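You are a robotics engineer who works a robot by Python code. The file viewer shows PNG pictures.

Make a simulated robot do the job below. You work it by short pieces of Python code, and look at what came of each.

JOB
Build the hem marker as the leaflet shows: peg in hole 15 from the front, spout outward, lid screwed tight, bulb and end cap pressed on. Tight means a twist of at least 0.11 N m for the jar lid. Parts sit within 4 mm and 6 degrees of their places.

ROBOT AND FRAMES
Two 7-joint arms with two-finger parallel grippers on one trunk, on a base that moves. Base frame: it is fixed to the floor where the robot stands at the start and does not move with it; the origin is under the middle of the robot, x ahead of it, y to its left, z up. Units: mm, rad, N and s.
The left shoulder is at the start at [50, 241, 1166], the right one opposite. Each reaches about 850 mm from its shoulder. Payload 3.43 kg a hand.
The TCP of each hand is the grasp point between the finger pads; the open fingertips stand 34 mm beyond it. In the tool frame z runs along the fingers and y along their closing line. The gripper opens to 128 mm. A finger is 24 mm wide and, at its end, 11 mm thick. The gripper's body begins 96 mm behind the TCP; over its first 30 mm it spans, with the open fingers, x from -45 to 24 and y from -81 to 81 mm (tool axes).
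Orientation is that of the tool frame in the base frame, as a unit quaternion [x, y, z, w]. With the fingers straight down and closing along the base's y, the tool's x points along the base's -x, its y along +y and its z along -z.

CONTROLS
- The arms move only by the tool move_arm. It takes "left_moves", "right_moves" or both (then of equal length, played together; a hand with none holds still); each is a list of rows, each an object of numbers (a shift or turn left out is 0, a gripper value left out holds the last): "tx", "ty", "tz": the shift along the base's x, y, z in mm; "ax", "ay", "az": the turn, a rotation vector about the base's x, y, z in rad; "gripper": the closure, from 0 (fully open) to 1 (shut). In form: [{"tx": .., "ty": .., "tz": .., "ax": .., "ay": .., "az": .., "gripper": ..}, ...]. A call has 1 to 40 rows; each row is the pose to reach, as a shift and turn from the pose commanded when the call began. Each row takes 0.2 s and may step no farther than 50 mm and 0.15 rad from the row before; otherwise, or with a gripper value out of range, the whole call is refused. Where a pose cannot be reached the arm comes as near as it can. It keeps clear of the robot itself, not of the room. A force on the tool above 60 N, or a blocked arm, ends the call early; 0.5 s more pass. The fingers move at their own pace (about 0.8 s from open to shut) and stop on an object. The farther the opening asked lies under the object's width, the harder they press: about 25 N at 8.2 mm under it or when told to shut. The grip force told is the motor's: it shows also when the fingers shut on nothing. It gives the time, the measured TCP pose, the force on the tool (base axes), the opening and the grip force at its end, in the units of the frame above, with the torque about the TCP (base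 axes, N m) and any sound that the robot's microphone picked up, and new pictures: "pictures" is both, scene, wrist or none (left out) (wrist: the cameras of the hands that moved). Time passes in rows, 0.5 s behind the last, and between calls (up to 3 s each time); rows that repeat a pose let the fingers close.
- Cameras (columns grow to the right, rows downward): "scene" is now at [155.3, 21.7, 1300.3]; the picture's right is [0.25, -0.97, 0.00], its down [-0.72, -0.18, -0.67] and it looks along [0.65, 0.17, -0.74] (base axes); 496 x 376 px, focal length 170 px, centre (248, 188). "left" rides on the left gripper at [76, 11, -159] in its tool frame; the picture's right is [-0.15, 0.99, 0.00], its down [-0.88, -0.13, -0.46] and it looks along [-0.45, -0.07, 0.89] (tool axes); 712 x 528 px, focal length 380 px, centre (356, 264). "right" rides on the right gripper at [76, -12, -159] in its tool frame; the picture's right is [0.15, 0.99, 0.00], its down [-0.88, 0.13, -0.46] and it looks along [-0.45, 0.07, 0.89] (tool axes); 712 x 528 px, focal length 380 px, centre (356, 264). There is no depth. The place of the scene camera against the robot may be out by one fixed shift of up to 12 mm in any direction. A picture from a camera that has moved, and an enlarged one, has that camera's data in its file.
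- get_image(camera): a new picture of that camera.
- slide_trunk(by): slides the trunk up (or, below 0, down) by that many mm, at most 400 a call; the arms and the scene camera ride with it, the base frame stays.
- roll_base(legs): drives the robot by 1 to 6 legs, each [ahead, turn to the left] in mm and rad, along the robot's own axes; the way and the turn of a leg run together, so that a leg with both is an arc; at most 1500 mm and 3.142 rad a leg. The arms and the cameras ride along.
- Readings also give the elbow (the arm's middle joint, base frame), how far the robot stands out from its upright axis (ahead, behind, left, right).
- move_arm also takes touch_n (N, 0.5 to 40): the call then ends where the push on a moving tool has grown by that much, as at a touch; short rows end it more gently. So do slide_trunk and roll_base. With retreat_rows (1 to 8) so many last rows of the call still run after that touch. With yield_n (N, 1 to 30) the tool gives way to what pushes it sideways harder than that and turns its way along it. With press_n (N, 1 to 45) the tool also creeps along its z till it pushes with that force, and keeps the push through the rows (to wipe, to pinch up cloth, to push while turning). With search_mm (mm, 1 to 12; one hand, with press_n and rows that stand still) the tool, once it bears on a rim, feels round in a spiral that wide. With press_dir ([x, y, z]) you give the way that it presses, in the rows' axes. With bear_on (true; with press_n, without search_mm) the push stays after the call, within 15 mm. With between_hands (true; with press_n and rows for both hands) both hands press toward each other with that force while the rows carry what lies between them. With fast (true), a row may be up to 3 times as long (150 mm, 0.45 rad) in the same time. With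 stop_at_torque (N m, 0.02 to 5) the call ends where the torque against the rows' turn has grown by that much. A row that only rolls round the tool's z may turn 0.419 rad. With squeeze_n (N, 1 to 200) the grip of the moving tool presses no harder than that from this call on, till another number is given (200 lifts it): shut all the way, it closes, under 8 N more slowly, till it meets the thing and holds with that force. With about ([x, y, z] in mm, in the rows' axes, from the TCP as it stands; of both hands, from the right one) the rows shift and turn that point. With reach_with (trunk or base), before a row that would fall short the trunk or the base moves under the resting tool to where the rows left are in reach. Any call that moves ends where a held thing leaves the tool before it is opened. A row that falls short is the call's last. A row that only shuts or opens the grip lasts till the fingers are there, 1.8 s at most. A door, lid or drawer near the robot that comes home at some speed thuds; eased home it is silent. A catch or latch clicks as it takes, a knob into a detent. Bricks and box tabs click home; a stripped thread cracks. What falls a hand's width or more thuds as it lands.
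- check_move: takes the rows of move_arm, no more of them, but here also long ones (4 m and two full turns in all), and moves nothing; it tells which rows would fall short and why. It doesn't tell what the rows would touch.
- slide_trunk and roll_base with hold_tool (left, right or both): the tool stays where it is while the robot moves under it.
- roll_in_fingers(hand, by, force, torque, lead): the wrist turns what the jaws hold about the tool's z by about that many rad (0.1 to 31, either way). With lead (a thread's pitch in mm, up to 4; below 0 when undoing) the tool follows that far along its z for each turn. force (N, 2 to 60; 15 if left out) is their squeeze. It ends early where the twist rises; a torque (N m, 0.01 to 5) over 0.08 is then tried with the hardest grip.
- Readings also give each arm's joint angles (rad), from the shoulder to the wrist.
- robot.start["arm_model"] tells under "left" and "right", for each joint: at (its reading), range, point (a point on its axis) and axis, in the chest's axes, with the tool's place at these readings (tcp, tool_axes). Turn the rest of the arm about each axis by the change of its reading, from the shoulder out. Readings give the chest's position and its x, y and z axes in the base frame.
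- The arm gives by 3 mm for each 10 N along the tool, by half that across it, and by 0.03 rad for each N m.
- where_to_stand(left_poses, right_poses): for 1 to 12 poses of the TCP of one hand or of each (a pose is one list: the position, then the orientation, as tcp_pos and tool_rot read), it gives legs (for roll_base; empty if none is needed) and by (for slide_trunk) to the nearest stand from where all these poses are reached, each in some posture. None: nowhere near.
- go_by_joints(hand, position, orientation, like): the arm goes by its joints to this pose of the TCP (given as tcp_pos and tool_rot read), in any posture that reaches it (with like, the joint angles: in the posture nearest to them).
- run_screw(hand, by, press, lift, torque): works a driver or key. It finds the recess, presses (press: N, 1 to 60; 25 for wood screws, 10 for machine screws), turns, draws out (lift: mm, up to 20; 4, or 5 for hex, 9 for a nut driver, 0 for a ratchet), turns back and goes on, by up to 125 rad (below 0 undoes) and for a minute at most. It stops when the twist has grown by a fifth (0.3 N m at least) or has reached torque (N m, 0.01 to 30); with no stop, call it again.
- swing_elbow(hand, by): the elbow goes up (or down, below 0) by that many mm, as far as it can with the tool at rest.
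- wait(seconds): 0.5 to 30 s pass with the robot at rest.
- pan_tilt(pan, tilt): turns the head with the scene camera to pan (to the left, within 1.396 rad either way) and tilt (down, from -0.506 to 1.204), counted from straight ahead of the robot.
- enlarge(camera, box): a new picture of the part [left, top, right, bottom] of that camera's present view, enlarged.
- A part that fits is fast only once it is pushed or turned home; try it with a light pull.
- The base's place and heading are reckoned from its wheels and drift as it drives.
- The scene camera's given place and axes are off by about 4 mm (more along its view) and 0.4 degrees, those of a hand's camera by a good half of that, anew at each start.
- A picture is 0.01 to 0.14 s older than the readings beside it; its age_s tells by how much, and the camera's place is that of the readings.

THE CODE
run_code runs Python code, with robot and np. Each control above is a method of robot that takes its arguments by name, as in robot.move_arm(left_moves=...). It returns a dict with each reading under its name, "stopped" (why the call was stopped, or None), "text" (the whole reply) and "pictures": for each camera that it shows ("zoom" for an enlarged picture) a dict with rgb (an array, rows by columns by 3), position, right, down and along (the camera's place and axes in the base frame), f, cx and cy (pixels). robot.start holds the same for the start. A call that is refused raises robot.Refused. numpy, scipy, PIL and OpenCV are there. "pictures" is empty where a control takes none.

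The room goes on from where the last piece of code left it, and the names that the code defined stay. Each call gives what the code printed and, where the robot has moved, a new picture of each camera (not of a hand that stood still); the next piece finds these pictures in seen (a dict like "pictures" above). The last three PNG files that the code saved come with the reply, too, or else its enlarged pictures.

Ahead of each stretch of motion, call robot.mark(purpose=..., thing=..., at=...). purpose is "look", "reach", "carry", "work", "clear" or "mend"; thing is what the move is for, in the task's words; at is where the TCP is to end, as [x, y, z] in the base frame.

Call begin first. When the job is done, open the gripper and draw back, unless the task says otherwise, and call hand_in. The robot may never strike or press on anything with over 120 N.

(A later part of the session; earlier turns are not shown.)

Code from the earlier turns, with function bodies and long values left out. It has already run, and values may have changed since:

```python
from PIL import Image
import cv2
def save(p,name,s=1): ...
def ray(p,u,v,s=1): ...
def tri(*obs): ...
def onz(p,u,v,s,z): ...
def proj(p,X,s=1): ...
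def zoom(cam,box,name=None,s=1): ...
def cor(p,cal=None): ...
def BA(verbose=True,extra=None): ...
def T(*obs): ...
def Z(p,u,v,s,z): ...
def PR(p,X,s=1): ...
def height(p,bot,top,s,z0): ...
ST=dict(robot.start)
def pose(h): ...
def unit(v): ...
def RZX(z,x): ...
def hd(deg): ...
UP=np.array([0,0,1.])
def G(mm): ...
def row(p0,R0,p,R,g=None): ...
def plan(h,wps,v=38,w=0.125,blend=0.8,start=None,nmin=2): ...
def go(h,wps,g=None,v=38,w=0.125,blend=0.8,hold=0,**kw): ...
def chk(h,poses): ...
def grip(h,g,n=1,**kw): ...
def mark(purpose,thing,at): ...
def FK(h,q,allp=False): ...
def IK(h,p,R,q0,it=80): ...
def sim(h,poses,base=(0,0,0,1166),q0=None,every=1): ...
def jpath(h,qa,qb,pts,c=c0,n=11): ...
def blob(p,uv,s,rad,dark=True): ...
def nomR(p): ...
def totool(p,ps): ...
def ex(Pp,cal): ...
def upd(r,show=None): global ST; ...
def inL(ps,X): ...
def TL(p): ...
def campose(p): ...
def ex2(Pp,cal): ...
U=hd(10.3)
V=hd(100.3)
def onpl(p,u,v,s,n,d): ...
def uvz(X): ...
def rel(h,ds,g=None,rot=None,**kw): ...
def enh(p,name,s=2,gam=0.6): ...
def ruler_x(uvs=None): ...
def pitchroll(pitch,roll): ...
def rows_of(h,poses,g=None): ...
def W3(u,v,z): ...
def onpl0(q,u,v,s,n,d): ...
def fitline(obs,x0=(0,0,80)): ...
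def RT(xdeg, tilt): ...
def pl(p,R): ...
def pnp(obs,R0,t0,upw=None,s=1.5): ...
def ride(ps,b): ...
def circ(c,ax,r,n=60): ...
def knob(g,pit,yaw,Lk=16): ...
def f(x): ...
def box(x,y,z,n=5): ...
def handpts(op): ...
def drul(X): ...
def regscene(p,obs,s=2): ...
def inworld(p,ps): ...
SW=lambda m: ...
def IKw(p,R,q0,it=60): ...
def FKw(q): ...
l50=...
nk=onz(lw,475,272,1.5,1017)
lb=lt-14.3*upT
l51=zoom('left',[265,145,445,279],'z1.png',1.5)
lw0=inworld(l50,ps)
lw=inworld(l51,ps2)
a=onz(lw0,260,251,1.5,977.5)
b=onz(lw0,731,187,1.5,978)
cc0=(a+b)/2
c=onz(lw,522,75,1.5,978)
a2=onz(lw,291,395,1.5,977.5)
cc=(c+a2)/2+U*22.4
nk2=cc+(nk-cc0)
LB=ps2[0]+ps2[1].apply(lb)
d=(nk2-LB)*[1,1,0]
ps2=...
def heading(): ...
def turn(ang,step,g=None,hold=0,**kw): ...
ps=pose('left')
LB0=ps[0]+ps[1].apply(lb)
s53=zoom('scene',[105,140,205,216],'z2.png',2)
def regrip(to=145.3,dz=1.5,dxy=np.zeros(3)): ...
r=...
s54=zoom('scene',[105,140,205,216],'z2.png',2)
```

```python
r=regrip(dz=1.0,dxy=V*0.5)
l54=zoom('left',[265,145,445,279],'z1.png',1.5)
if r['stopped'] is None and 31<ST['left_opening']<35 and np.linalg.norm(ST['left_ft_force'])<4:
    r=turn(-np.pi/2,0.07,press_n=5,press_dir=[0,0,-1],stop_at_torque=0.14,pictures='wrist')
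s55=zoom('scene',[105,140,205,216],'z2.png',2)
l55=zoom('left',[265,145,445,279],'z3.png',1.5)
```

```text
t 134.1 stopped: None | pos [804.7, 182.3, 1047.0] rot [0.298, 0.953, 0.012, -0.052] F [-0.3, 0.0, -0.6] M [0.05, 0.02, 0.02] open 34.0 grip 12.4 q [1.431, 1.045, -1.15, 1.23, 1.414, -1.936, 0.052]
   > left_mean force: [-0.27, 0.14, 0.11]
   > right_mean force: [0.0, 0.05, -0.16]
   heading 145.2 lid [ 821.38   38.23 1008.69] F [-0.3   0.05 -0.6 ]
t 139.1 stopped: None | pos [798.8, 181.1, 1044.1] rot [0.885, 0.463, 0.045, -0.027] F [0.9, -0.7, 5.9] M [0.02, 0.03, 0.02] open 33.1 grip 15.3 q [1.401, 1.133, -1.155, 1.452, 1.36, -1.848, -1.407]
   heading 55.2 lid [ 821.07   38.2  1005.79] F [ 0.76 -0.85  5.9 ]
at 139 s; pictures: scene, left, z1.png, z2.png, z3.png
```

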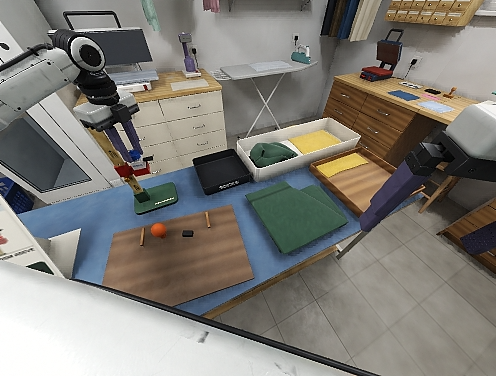

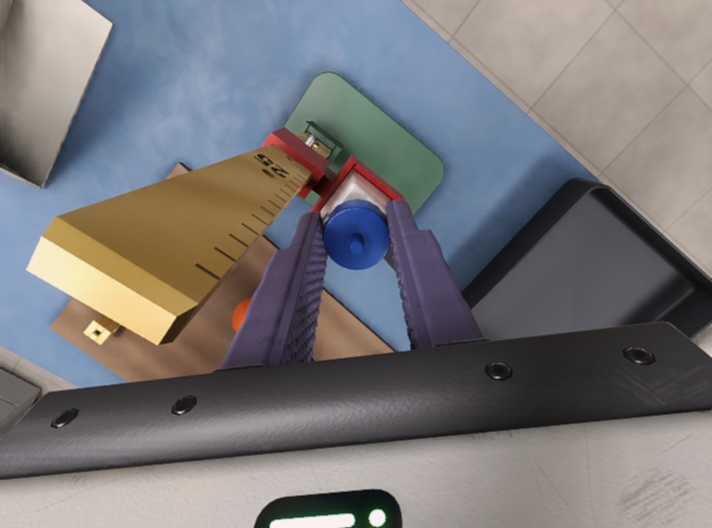

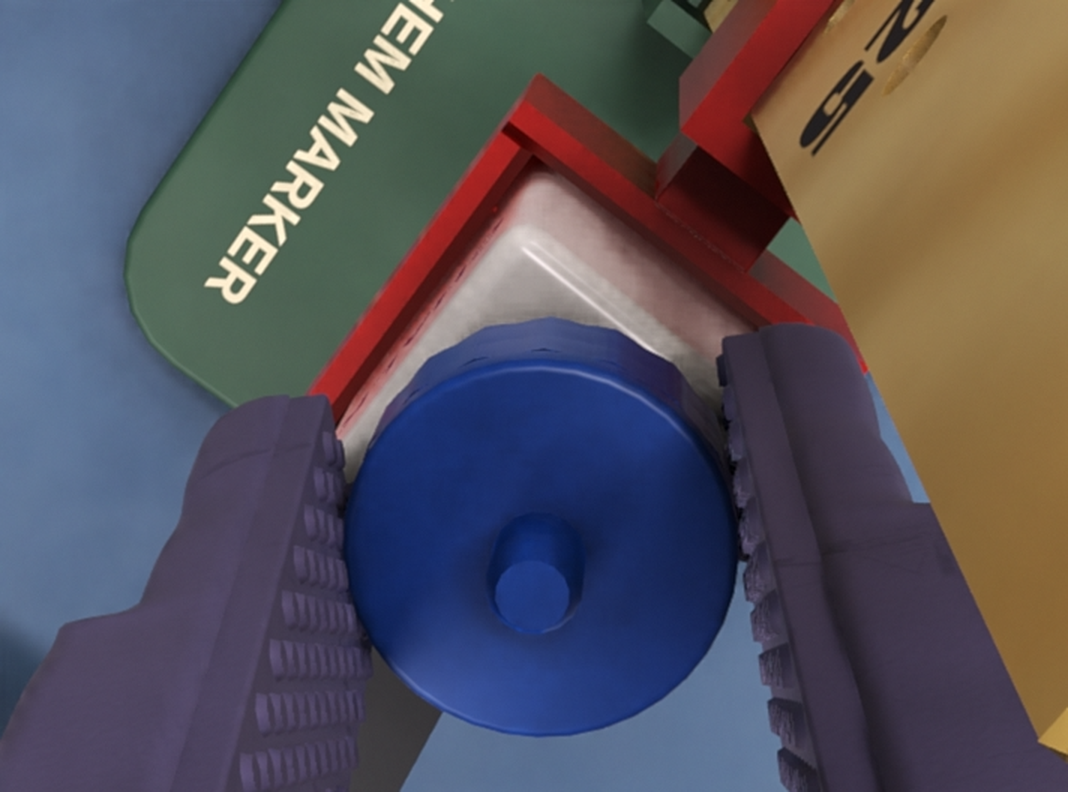

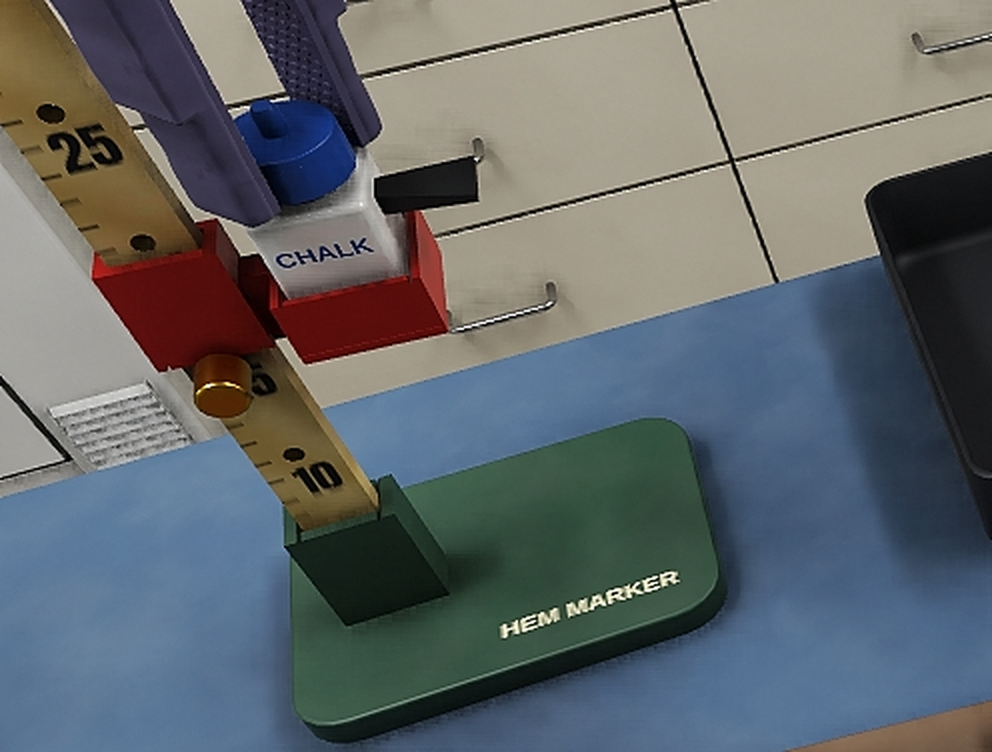

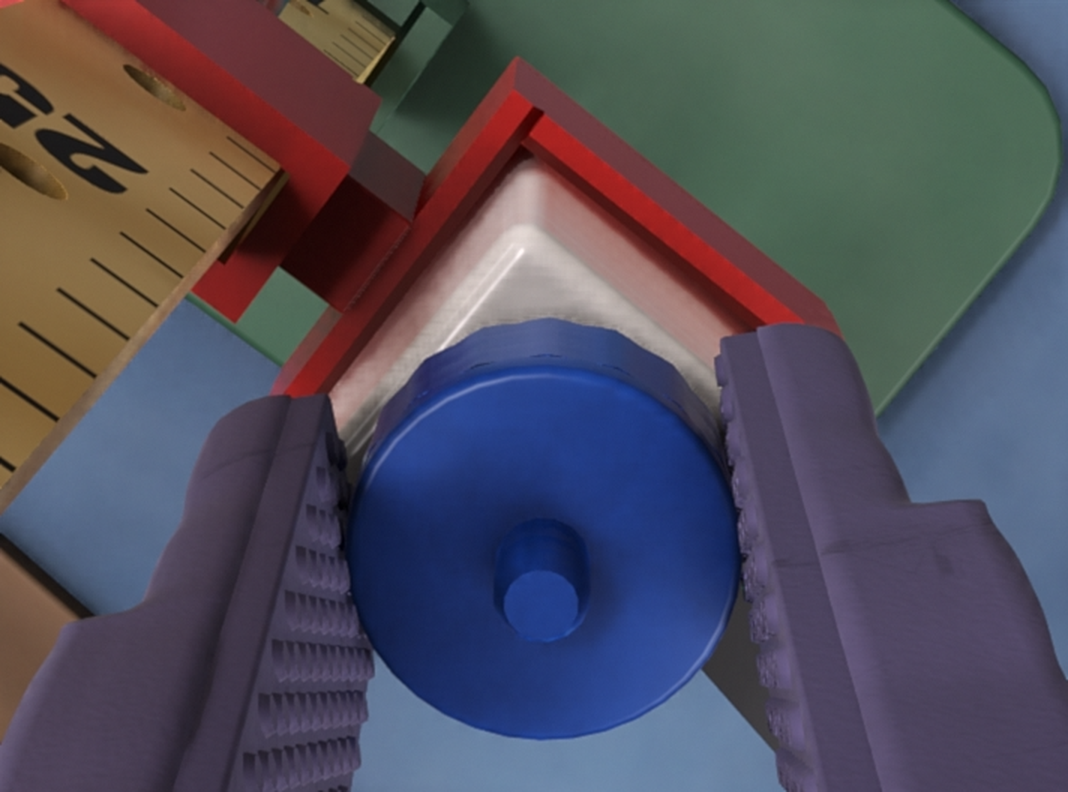

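```python
def regrip(to=145.3,d0=2.5,dz=5,dxy=np.zeros(3)):
    ang=np.radians(to-heading());n=int(np.ceil(abs(ang)/0.145))
    rows=[dict(tz=d0),dict(tz=d0,gripper=G(42))]
    for i in range(n):
        f=(i+1)/n;rows.append(dict(az=float(ang*f),tz=float(dz),tx=float(dxy[0]*f),ty=float(dxy[1]*f),gripper=G(42)))
    rows.append(dict(rows[-1]))
    rows.append(dict(rows[-1],gripper=1.0))
    r=upd(robot.move_arm(left_moves=rows,about=[float(x) for x in pose('left')[1].apply(lb)]),'left')
    ps=pose('left');print('   heading',round(heading(),1),'lid',uvz(ps[0]+ps[1].apply(lb)),'F',uvz(ST['left_ft_force']));return r
r=regrip(dz=6)
l54=zoom('left',[265,145,445,279],'z1.png',1.5)
if r['stopped'] is None and 31<ST['left_opening']<35 and np.linalg.norm(ST['left_ft_force'])<4:
    r=turn(-np.pi/2,0.06,press_n=5,press_dir=[0,0,-1],stop_at_torque=0.14,pictures='wrist')
s56=zoom('scene',[105,140,205,216],'z2.png',2)
l56=zoom('left',[265,145,445,279],'z3.png',1.5)
```

```text
t 143.5 stopped: None | pos [803.9, 182.1, 1048.9] rot [0.297, 0.953, 0.014, -0.055] F [0.4, 0.7, -0.3] M [0.02, 0.02, -0.02] open 33.2 grip 12.5 q [1.428, 1.04, -1.138, 1.227, 1.405, -1.948, 0.054]
   > left_mean force: [-0.28, -0.12, 0.01]
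   > right_mean force: [-0.22, 0.18, -0.05]
   heading 145.4 lid [ 820.42   38.42 1010.62] F [ 0.52  0.62 -0.3 ]
t 149.3 stopped: None | pos [798.1, 181.8, 1047.9] rot [0.885, 0.462, 0.051, -0.028] F [1.3, 0.1, 5.2] M [0.06, 0.0, 0.0] open 33.3 grip 14.8 q [1.396, 1.136, -1.143, 1.47, 1.351, -1.854, -1.398]
   heading 55.1 lid [ 820.93   39.22 1009.64] F [ 1.3  -0.13  5.2 ]
at 149 s; pictures: scene, z1.png, z2.png, z3.png
```

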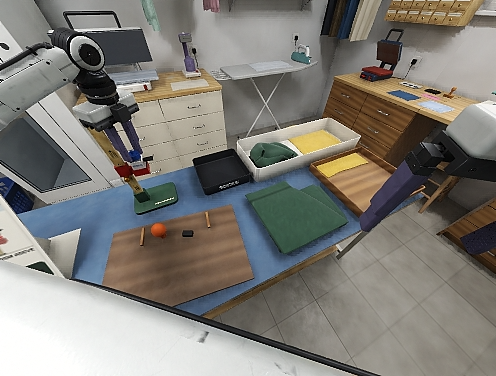

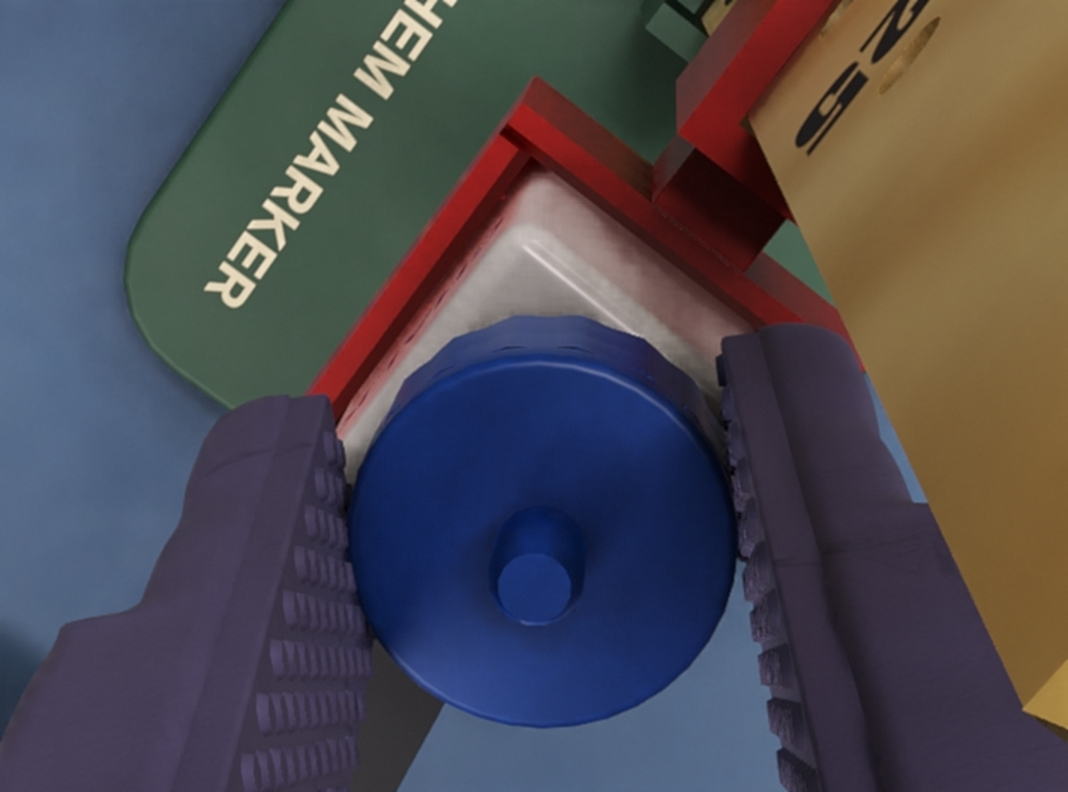

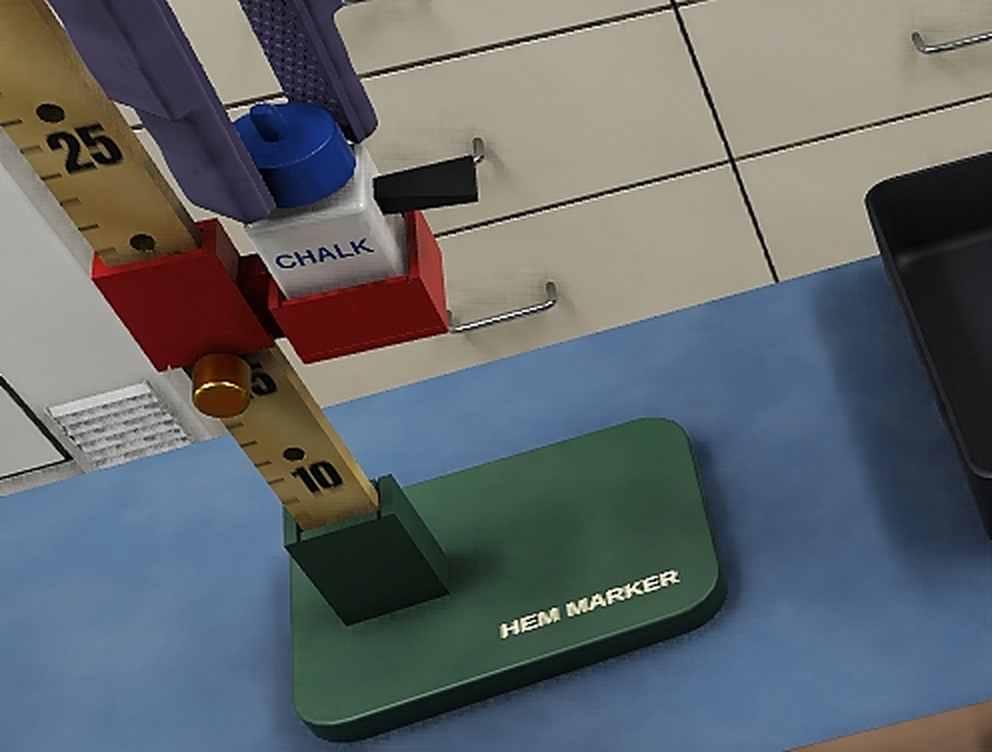

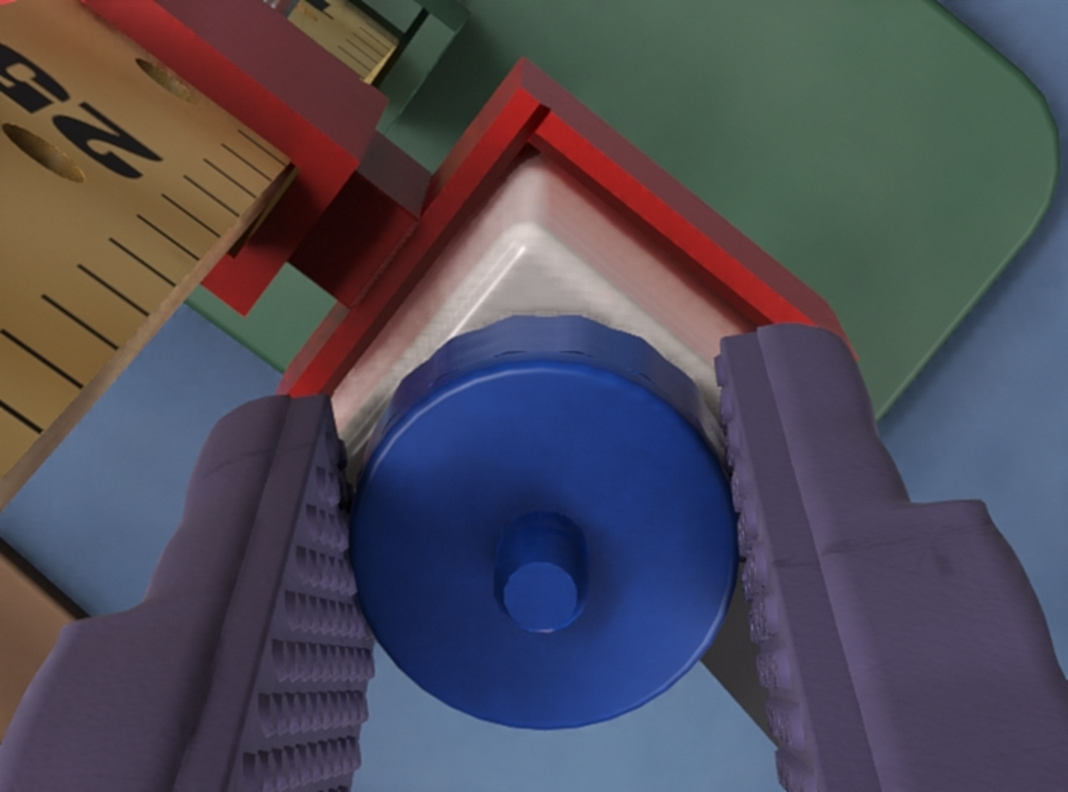

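```python
r=regrip(dz=4,dxy=U*0.7-V*0.3)
l54=zoom('left',[265,145,445,279],'z1.png',1.5)
if r['stopped'] is None and 31<ST['left_opening']<35 and np.linalg.norm(ST['left_ft_force'])<4:
    r=turn(-np.pi/2,0.06,press_n=5,press_dir=[0,0,-1],stop_at_torque=0.14,pictures='wrist')
s57=zoom('scene',[105,140,205,216],'z2.png',2)
l57=zoom('left',[265,145,445,279],'z3.png',1.5)
```

```text
t 153.3 stopped: None | pos [805.0, 182.8, 1049.1] rot [0.297, 0.953, 0.013, -0.054] F [-0.2, -1.1, 0.2] M [0.01, 0.01, 0.0] open 33.7 grip 11.5 q [1.431, 1.038, -1.141, 1.22, 1.407, -1.946, 0.051]
   > left_mean force: [-0.08, -0.13, -0.56]
   > right_mean force: [0.03, 0.18, -0.1]
   heading 145.4 lid [ 821.66   38.81 1010.81] F [-0.39 -1.05  0.2 ]
t 159.2 stopped: None | pos [799.6, 179.8, 1046.8] rot [0.883, 0.465, 0.048, -0.03] F [0.8, -0.4, 5.3] M [0.09, 0.06, 0.01] open 33.5 grip 14.5 q [1.4, 1.129, -1.148, 1.454, 1.353, -1.857, -1.4]
   heading 55.5 lid [ 821.77   37.08 1008.52] F [ 0.72 -0.54  5.3 ]
at 159 s; pictures: scene, z1.png, z2.png, z3.png
```

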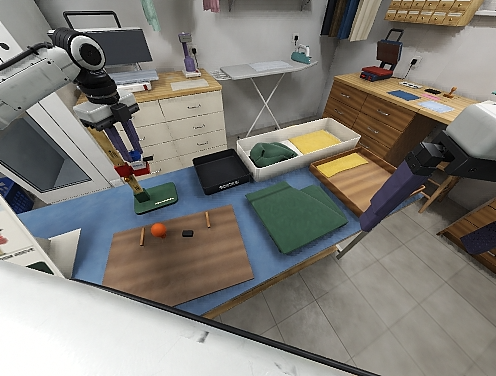

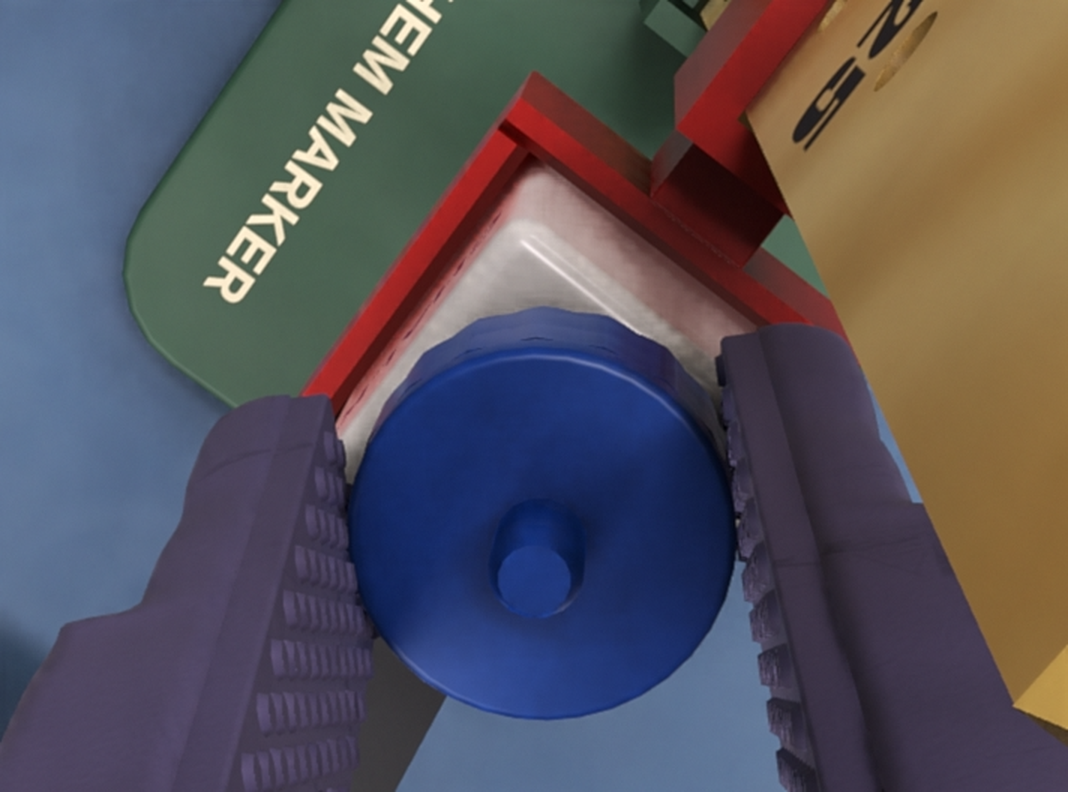

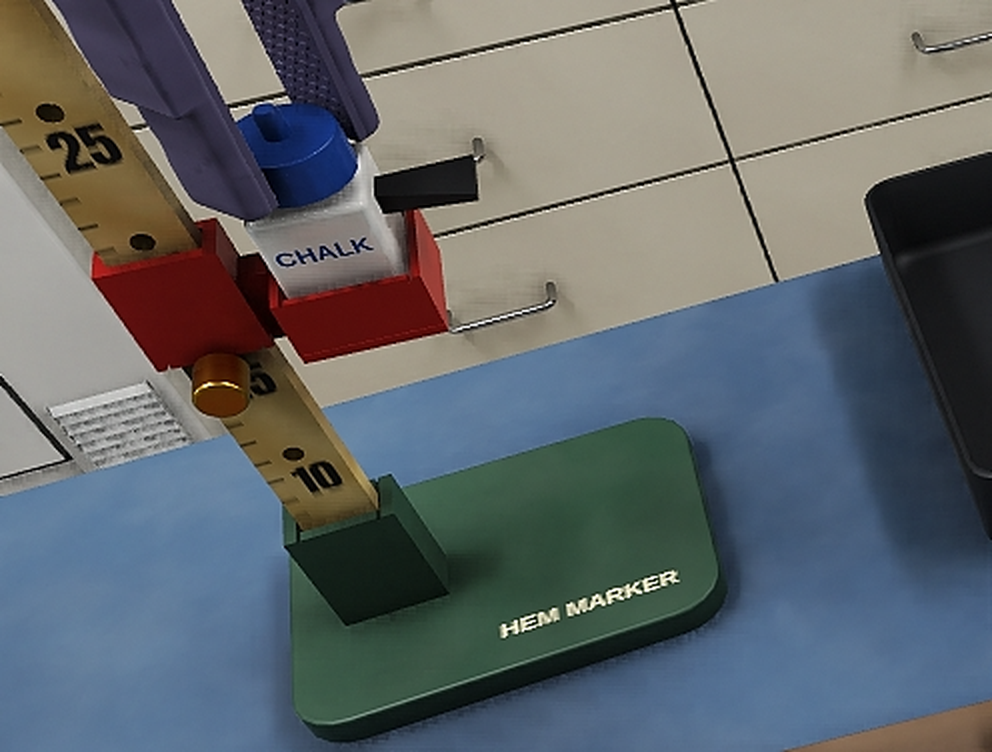

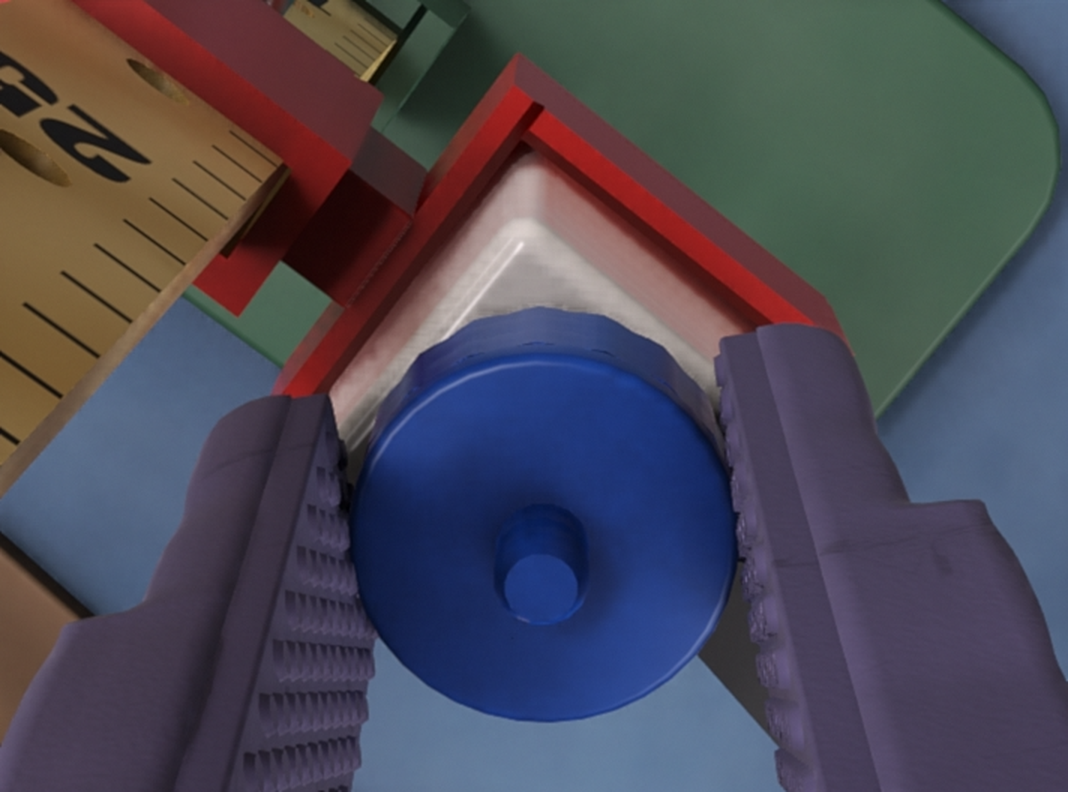

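```python
ims=[Image.fromarray((255*(p['rgb']/255.)**.7).astype(np.uint8)).crop((105,35,205,145)).resize((400,440),Image.BICUBIC) for p in (s53,s54,s55,s56,s57)]
M=Image.new('RGB',(1200,880))
for i,a in enumerate(ims): M.paste(a,(400*(i%3),440*(i//3)))
M.save('z1.png')
def shift(a,b,bx):
    A=cv2.cvtColor(a['rgb'],cv2.COLOR_RGB2GRAY);B=cv2.cvtColor(b['rgb'],cv2.COLOR_RGB2GRAY)
    A=cv2.resize(a['rgb'],None,fx=8,fy=8,interpolation=cv2.INTER_CUBIC);B=cv2.resize(b['rgb'],None,fx=8,fy=8,interpolation=cv2.INTER_CUBIC)
    x0,y0,x1,y1=[4*v for v in bx];m=cv2.matchTemplate(B[y0-80:y1+80,x0-80:x1+80],A[y0:y1,x0:x1],cv2.TM_CCOEFF_NORMED)
    return (np.array(cv2.minMaxLoc(m)[3])-80)/4
for p in (s54,s55,s56,s57):
    a=shift(s53,p,(245,90,295,140));b=shift(s53,p,(340,140,385,230));c=shift(s53,p,(270,225,380,275));print(a,b,c,a-b)
s58=zoom('scene',[120,146,160,176]);enh(s58,'z2.png',gam=.7)
```

```text
[1.5  0.25] [1.5  0.75] [0. 0.] [ 0.  -0.5]
[9.75 8.25] [3.25 3.75] [1.5  2.25] [6.5 4.5]
[ 8.   10.25] [2.25 3.25] [1.25 3.  ] [5.75 7.  ]
[10.75 10.5 ] [3.   2.25] [1.75 1.5 ] [7.75 8.25]
at 159 s; pictures: z1.png, z2.png
```

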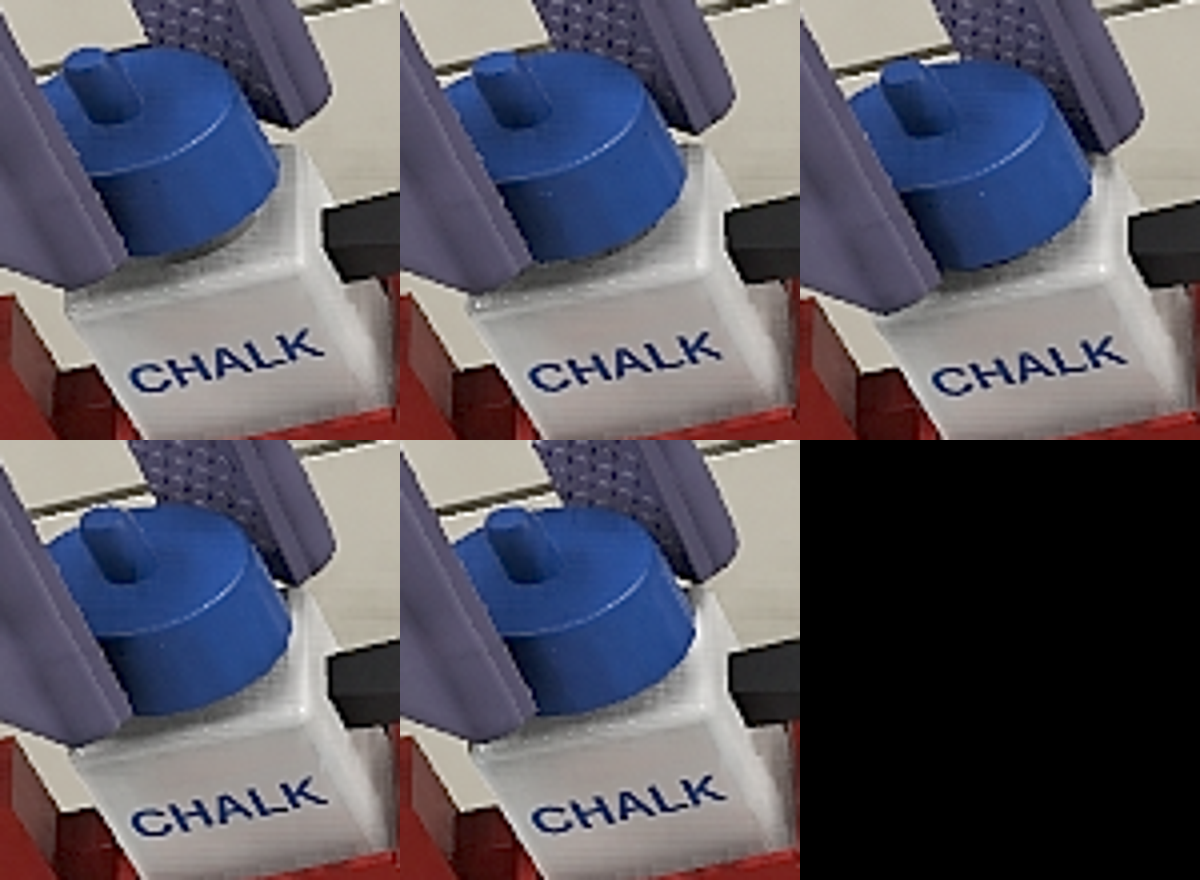

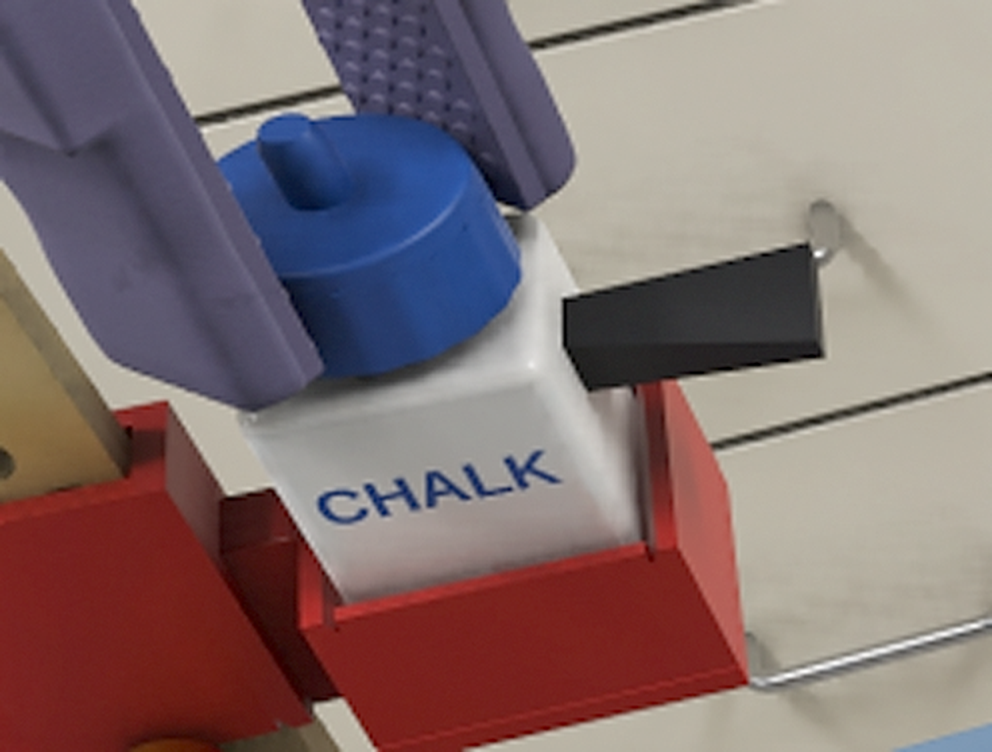

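```python
r=regrip(dz=4.3)
l54=zoom('left',[265,145,445,279],'z1.png',1.5)
if r['stopped'] is None and 31<ST['left_opening']<35 and np.linalg.norm(ST['left_ft_force'])<4:
    r=turn(-np.pi/2,0.06,press_n=5,press_dir=[0,0,-1],stop_at_torque=0.14,pictures='wrist')
s59=zoom('scene',[105,140,205,216],'z2.png',2)
l59=zoom('left',[265,145,445,279],'z3.png',1.5)
print(shift(s53,s59,(245,90,295,140))-shift(s53,s59,(270,225,380,275)))
```

```text
t 163.7 stopped: None | pos [806.3, 182.8, 1048.5] rot [0.298, 0.953, 0.013, -0.055] F [0.2, -0.3, 0.2] M [-0.03, -0.01, -0.01] open 33.3 grip 12.5 q [1.438, 1.038, -1.15, 1.218, 1.41, -1.944, 0.049]
   > left_mean force: [0.02, 0.15, -0.21]
   > right_mean force: [0.01, -0.5, -0.05]
   heading 145.2 lid [ 822.87   38.61 1010.22] F [ 0.14 -0.33  0.2 ]
t 169.5 stopped: None | pos [800.5, 180.8, 1047.1] rot [0.885, 0.462, 0.047, -0.028] F [-0.2, -1.4, 5.8] M [0.03, 0.12, 0.0] open 33.2 grip 14.6 q [1.405, 1.131, -1.154, 1.456, 1.356, -1.852, -1.407]
   heading 55.1 lid [ 822.82   37.72 1008.8 ] F [-0.45 -1.34  5.8 ]
[ 9.25 11.25]
at 169 s; pictures: scene, z1.png, z2.png, z3.png
```

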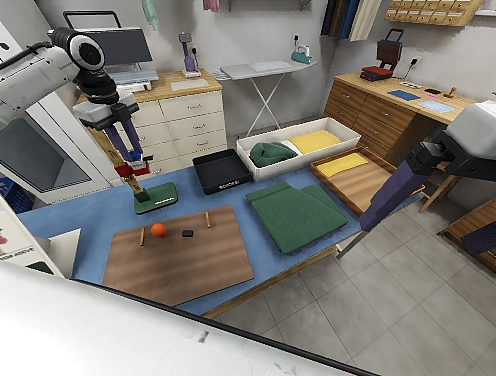

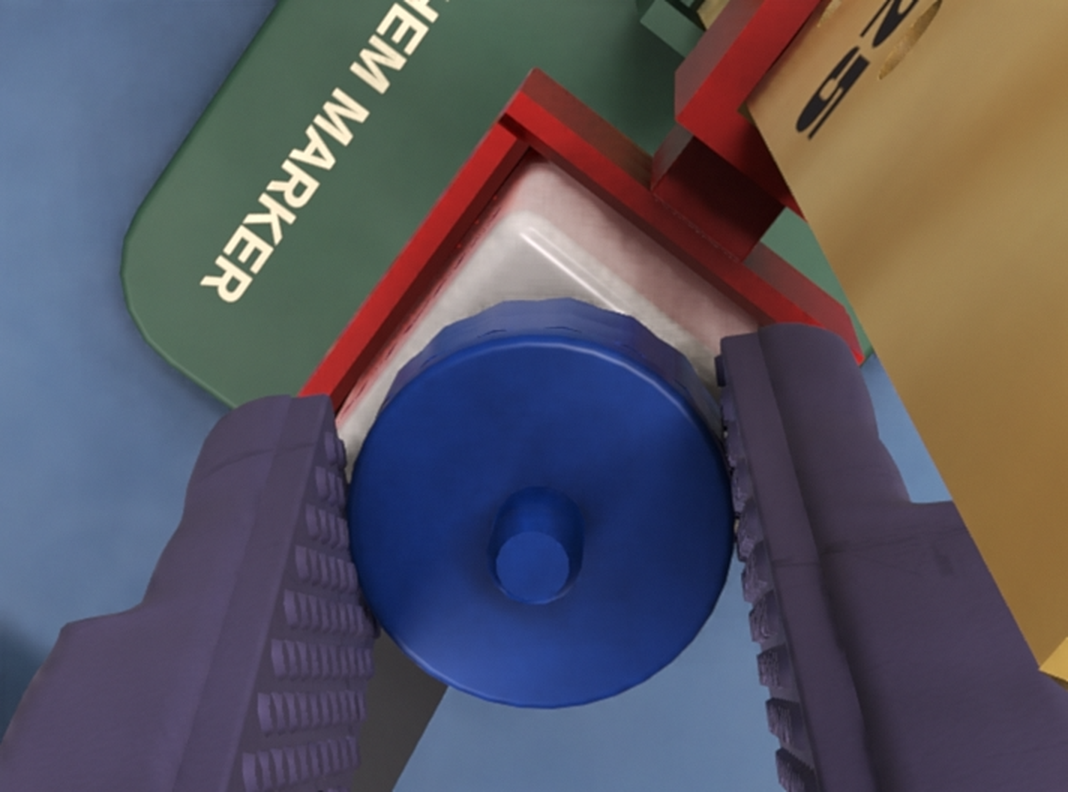

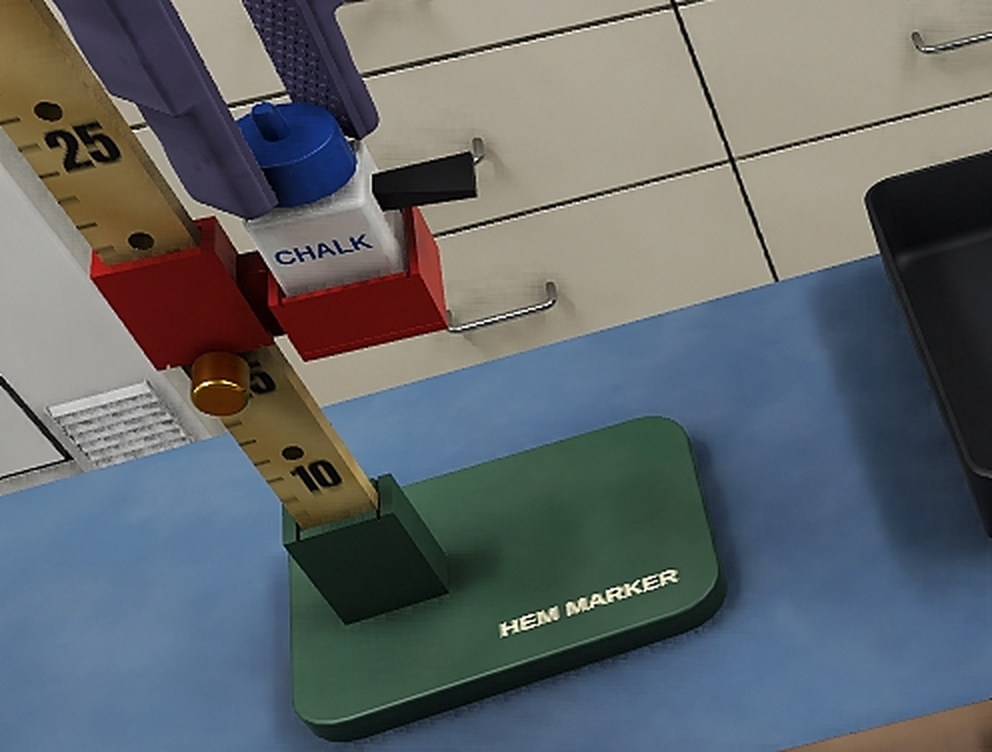

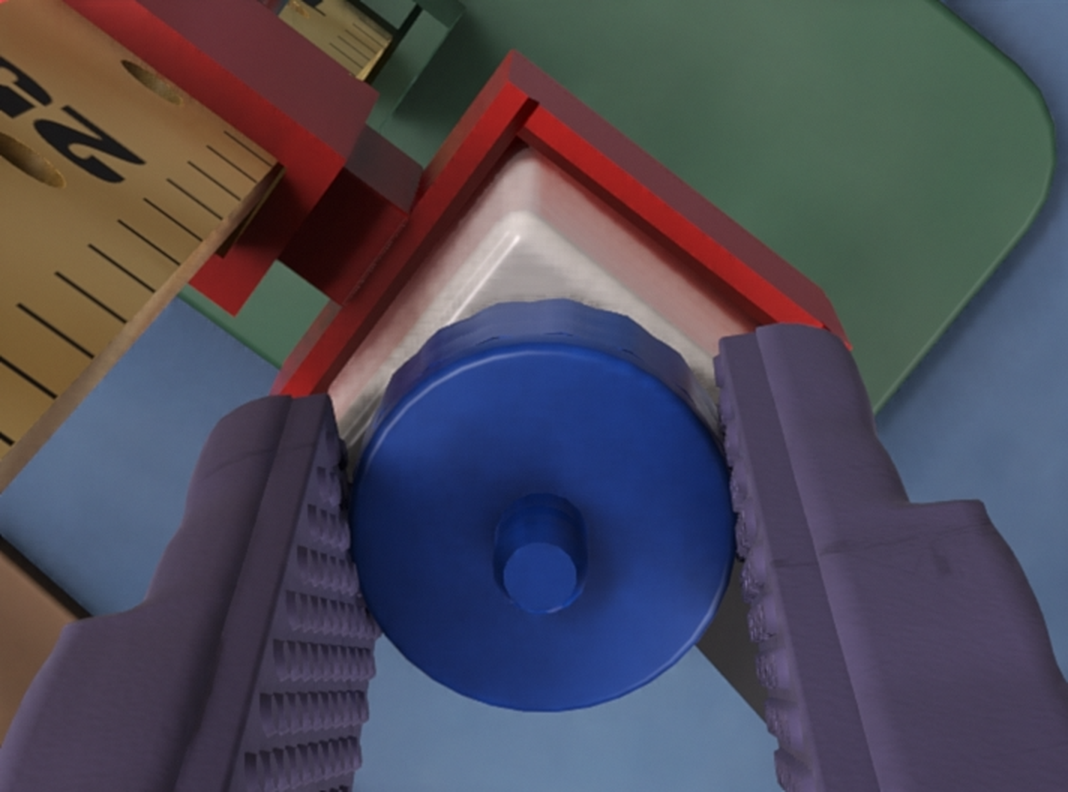

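```python
r=regrip(dz=4.3,dxy=-U*0.9-V*0.4)
l54=zoom('left',[325,80,445,169],'z1.png',1.5);ps54=pose('left')
if r['stopped'] is None and 31<ST['left_opening']<35 and np.linalg.norm(ST['left_ft_force'])<4:
    r=turn(-np.pi/2,0.06,press_n=5,press_dir=[0,0,-1],stop_at_torque=0.14,pictures='wrist')
s60=zoom('scene',[105,140,205,216],'z2.png',2)
l60=zoom('left',[265,145,445,279],'z3.png',1.5)
print(shift(s53,s60,(245,90,295,140))-shift(s53,s60,(270,225,380,275)))
```

```text
t 173.8 stopped: None | pos [804.8, 180.5, 1046.7] rot [0.296, 0.954, 0.013, -0.053] F [-0.4, -0.1, -0.8] M [0.02, 0.03, 0.01] open 33.4 grip 12.2 q [1.436, 1.042, -1.154, 1.227, 1.412, -1.939, 0.058]
   > left_mean force: [-0.09, -0.13, -0.14]
   > right_mean force: [0.18, -0.03, 0.22]
   heading 145.5 lid [ 821.12   36.54 1008.4 ] F [-0.41 -0.03 -0.8 ]
t 179.6 stopped: None | pos [798.4, 179.9, 1046.2] rot [0.884, 0.465, 0.047, -0.03] F [0.1, -0.4, 5.6] M [0.06, 0.06, 0.04] open 33.2 grip 15.2 q [1.407, 1.127, -1.157, 1.454, 1.356, -1.855, -1.398]
   heading 55.5 lid [ 820.53   37.36 1007.91] F [ 0.03 -0.41  5.6 ]
[10.   12.75]
at 180 s; pictures: scene, z1.png, z2.png, z3.png
```

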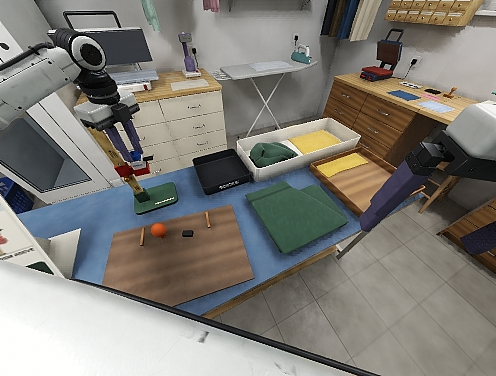

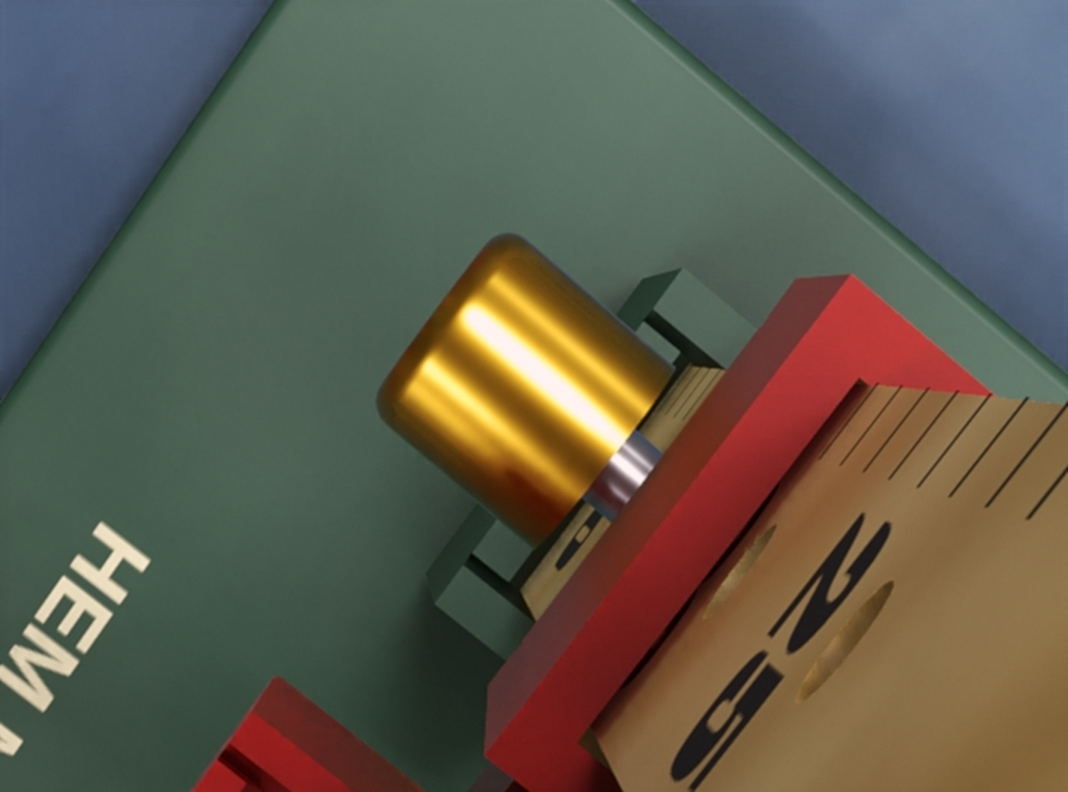

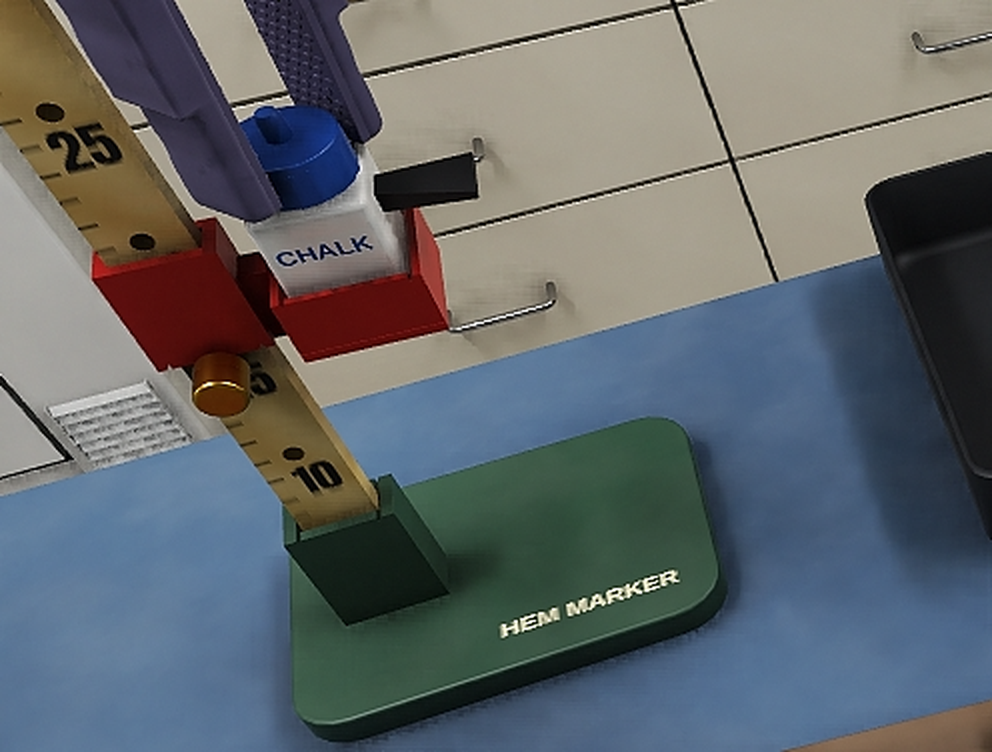

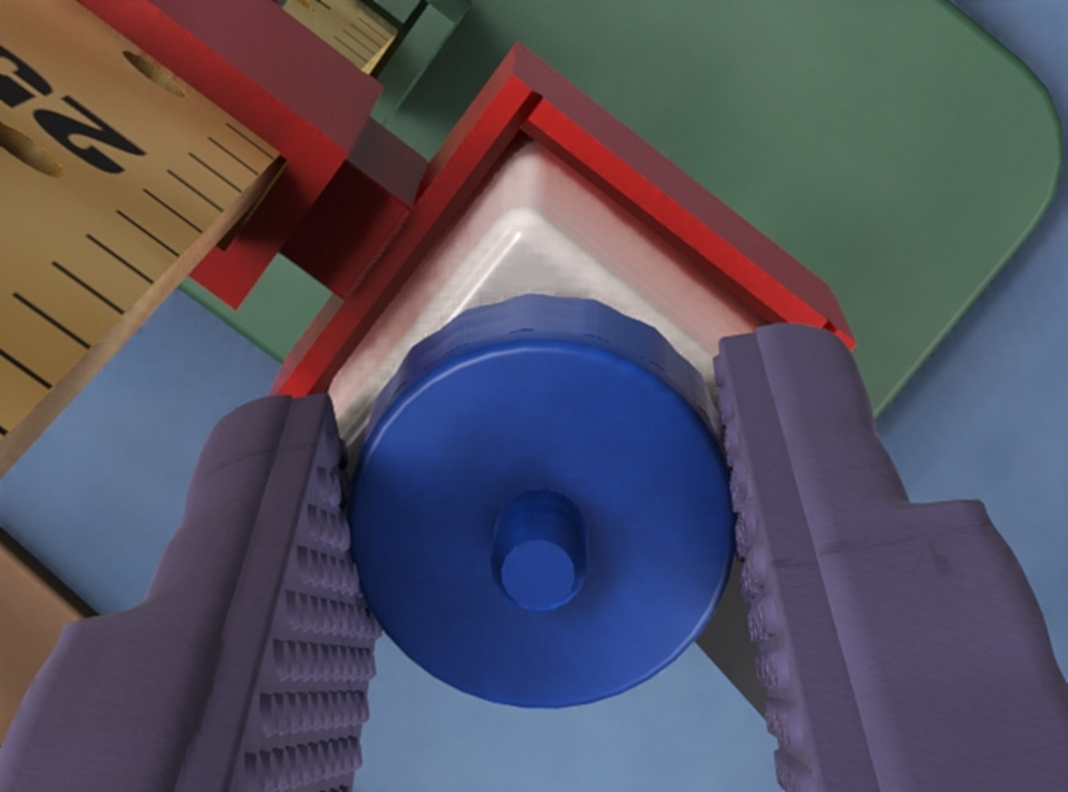

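```python
r=regrip(dz=4.0,dxy=V*0.3)
if r['stopped'] is None and 31<ST['left_opening']<35 and np.linalg.norm(ST['left_ft_force'])<4:
    r=turn(-np.pi/2,0.05,press_n=5,press_dir=[0,0,-1],stop_at_torque=0.14,pictures='wrist')
s61=zoom('scene',[105,140,205,216],'z2.png',2)
l61=zoom('left',[265,145,445,279],'z3.png',1.5)
print(shift(s53,s61,(245,90,295,140))-shift(s53,s61,(270,225,380,275)))
```

```text
t 183.7 stopped: None | pos [805.4, 181.9, 1047.2] rot [0.299, 0.953, 0.012, -0.054] F [0.1, -0.5, 0.0] M [0.01, 0.0, 0.03] open 33.3 grip 12.0 q [1.442, 1.042, -1.159, 1.22, 1.417, -1.937, 0.049]
   > left_mean force: [-0.13, -0.04, -0.19]
   > right_mean force: [-0.2, -0.02, -0.29]
   heading 145.1 lid [ 821.86   37.78 1008.91] F [ 0.01 -0.51  0.  ]
t 191.8 stopped: None | pos [799.7, 181.2, 1044.8] rot [0.885, 0.463, 0.047, -0.029] F [0.6, -0.3, 5.0] M [0.03, 0.09, 0.07] open 32.7 grip 14.6 q [1.408, 1.133, -1.162, 1.452, 1.361, -1.848, -1.405]
   heading 55.2 lid [ 822.07   38.33 1006.51] F [ 0.54 -0.4   5.  ]
[15. 14.]
at 192 s; pictures: scene, z2.png, z3.png
```

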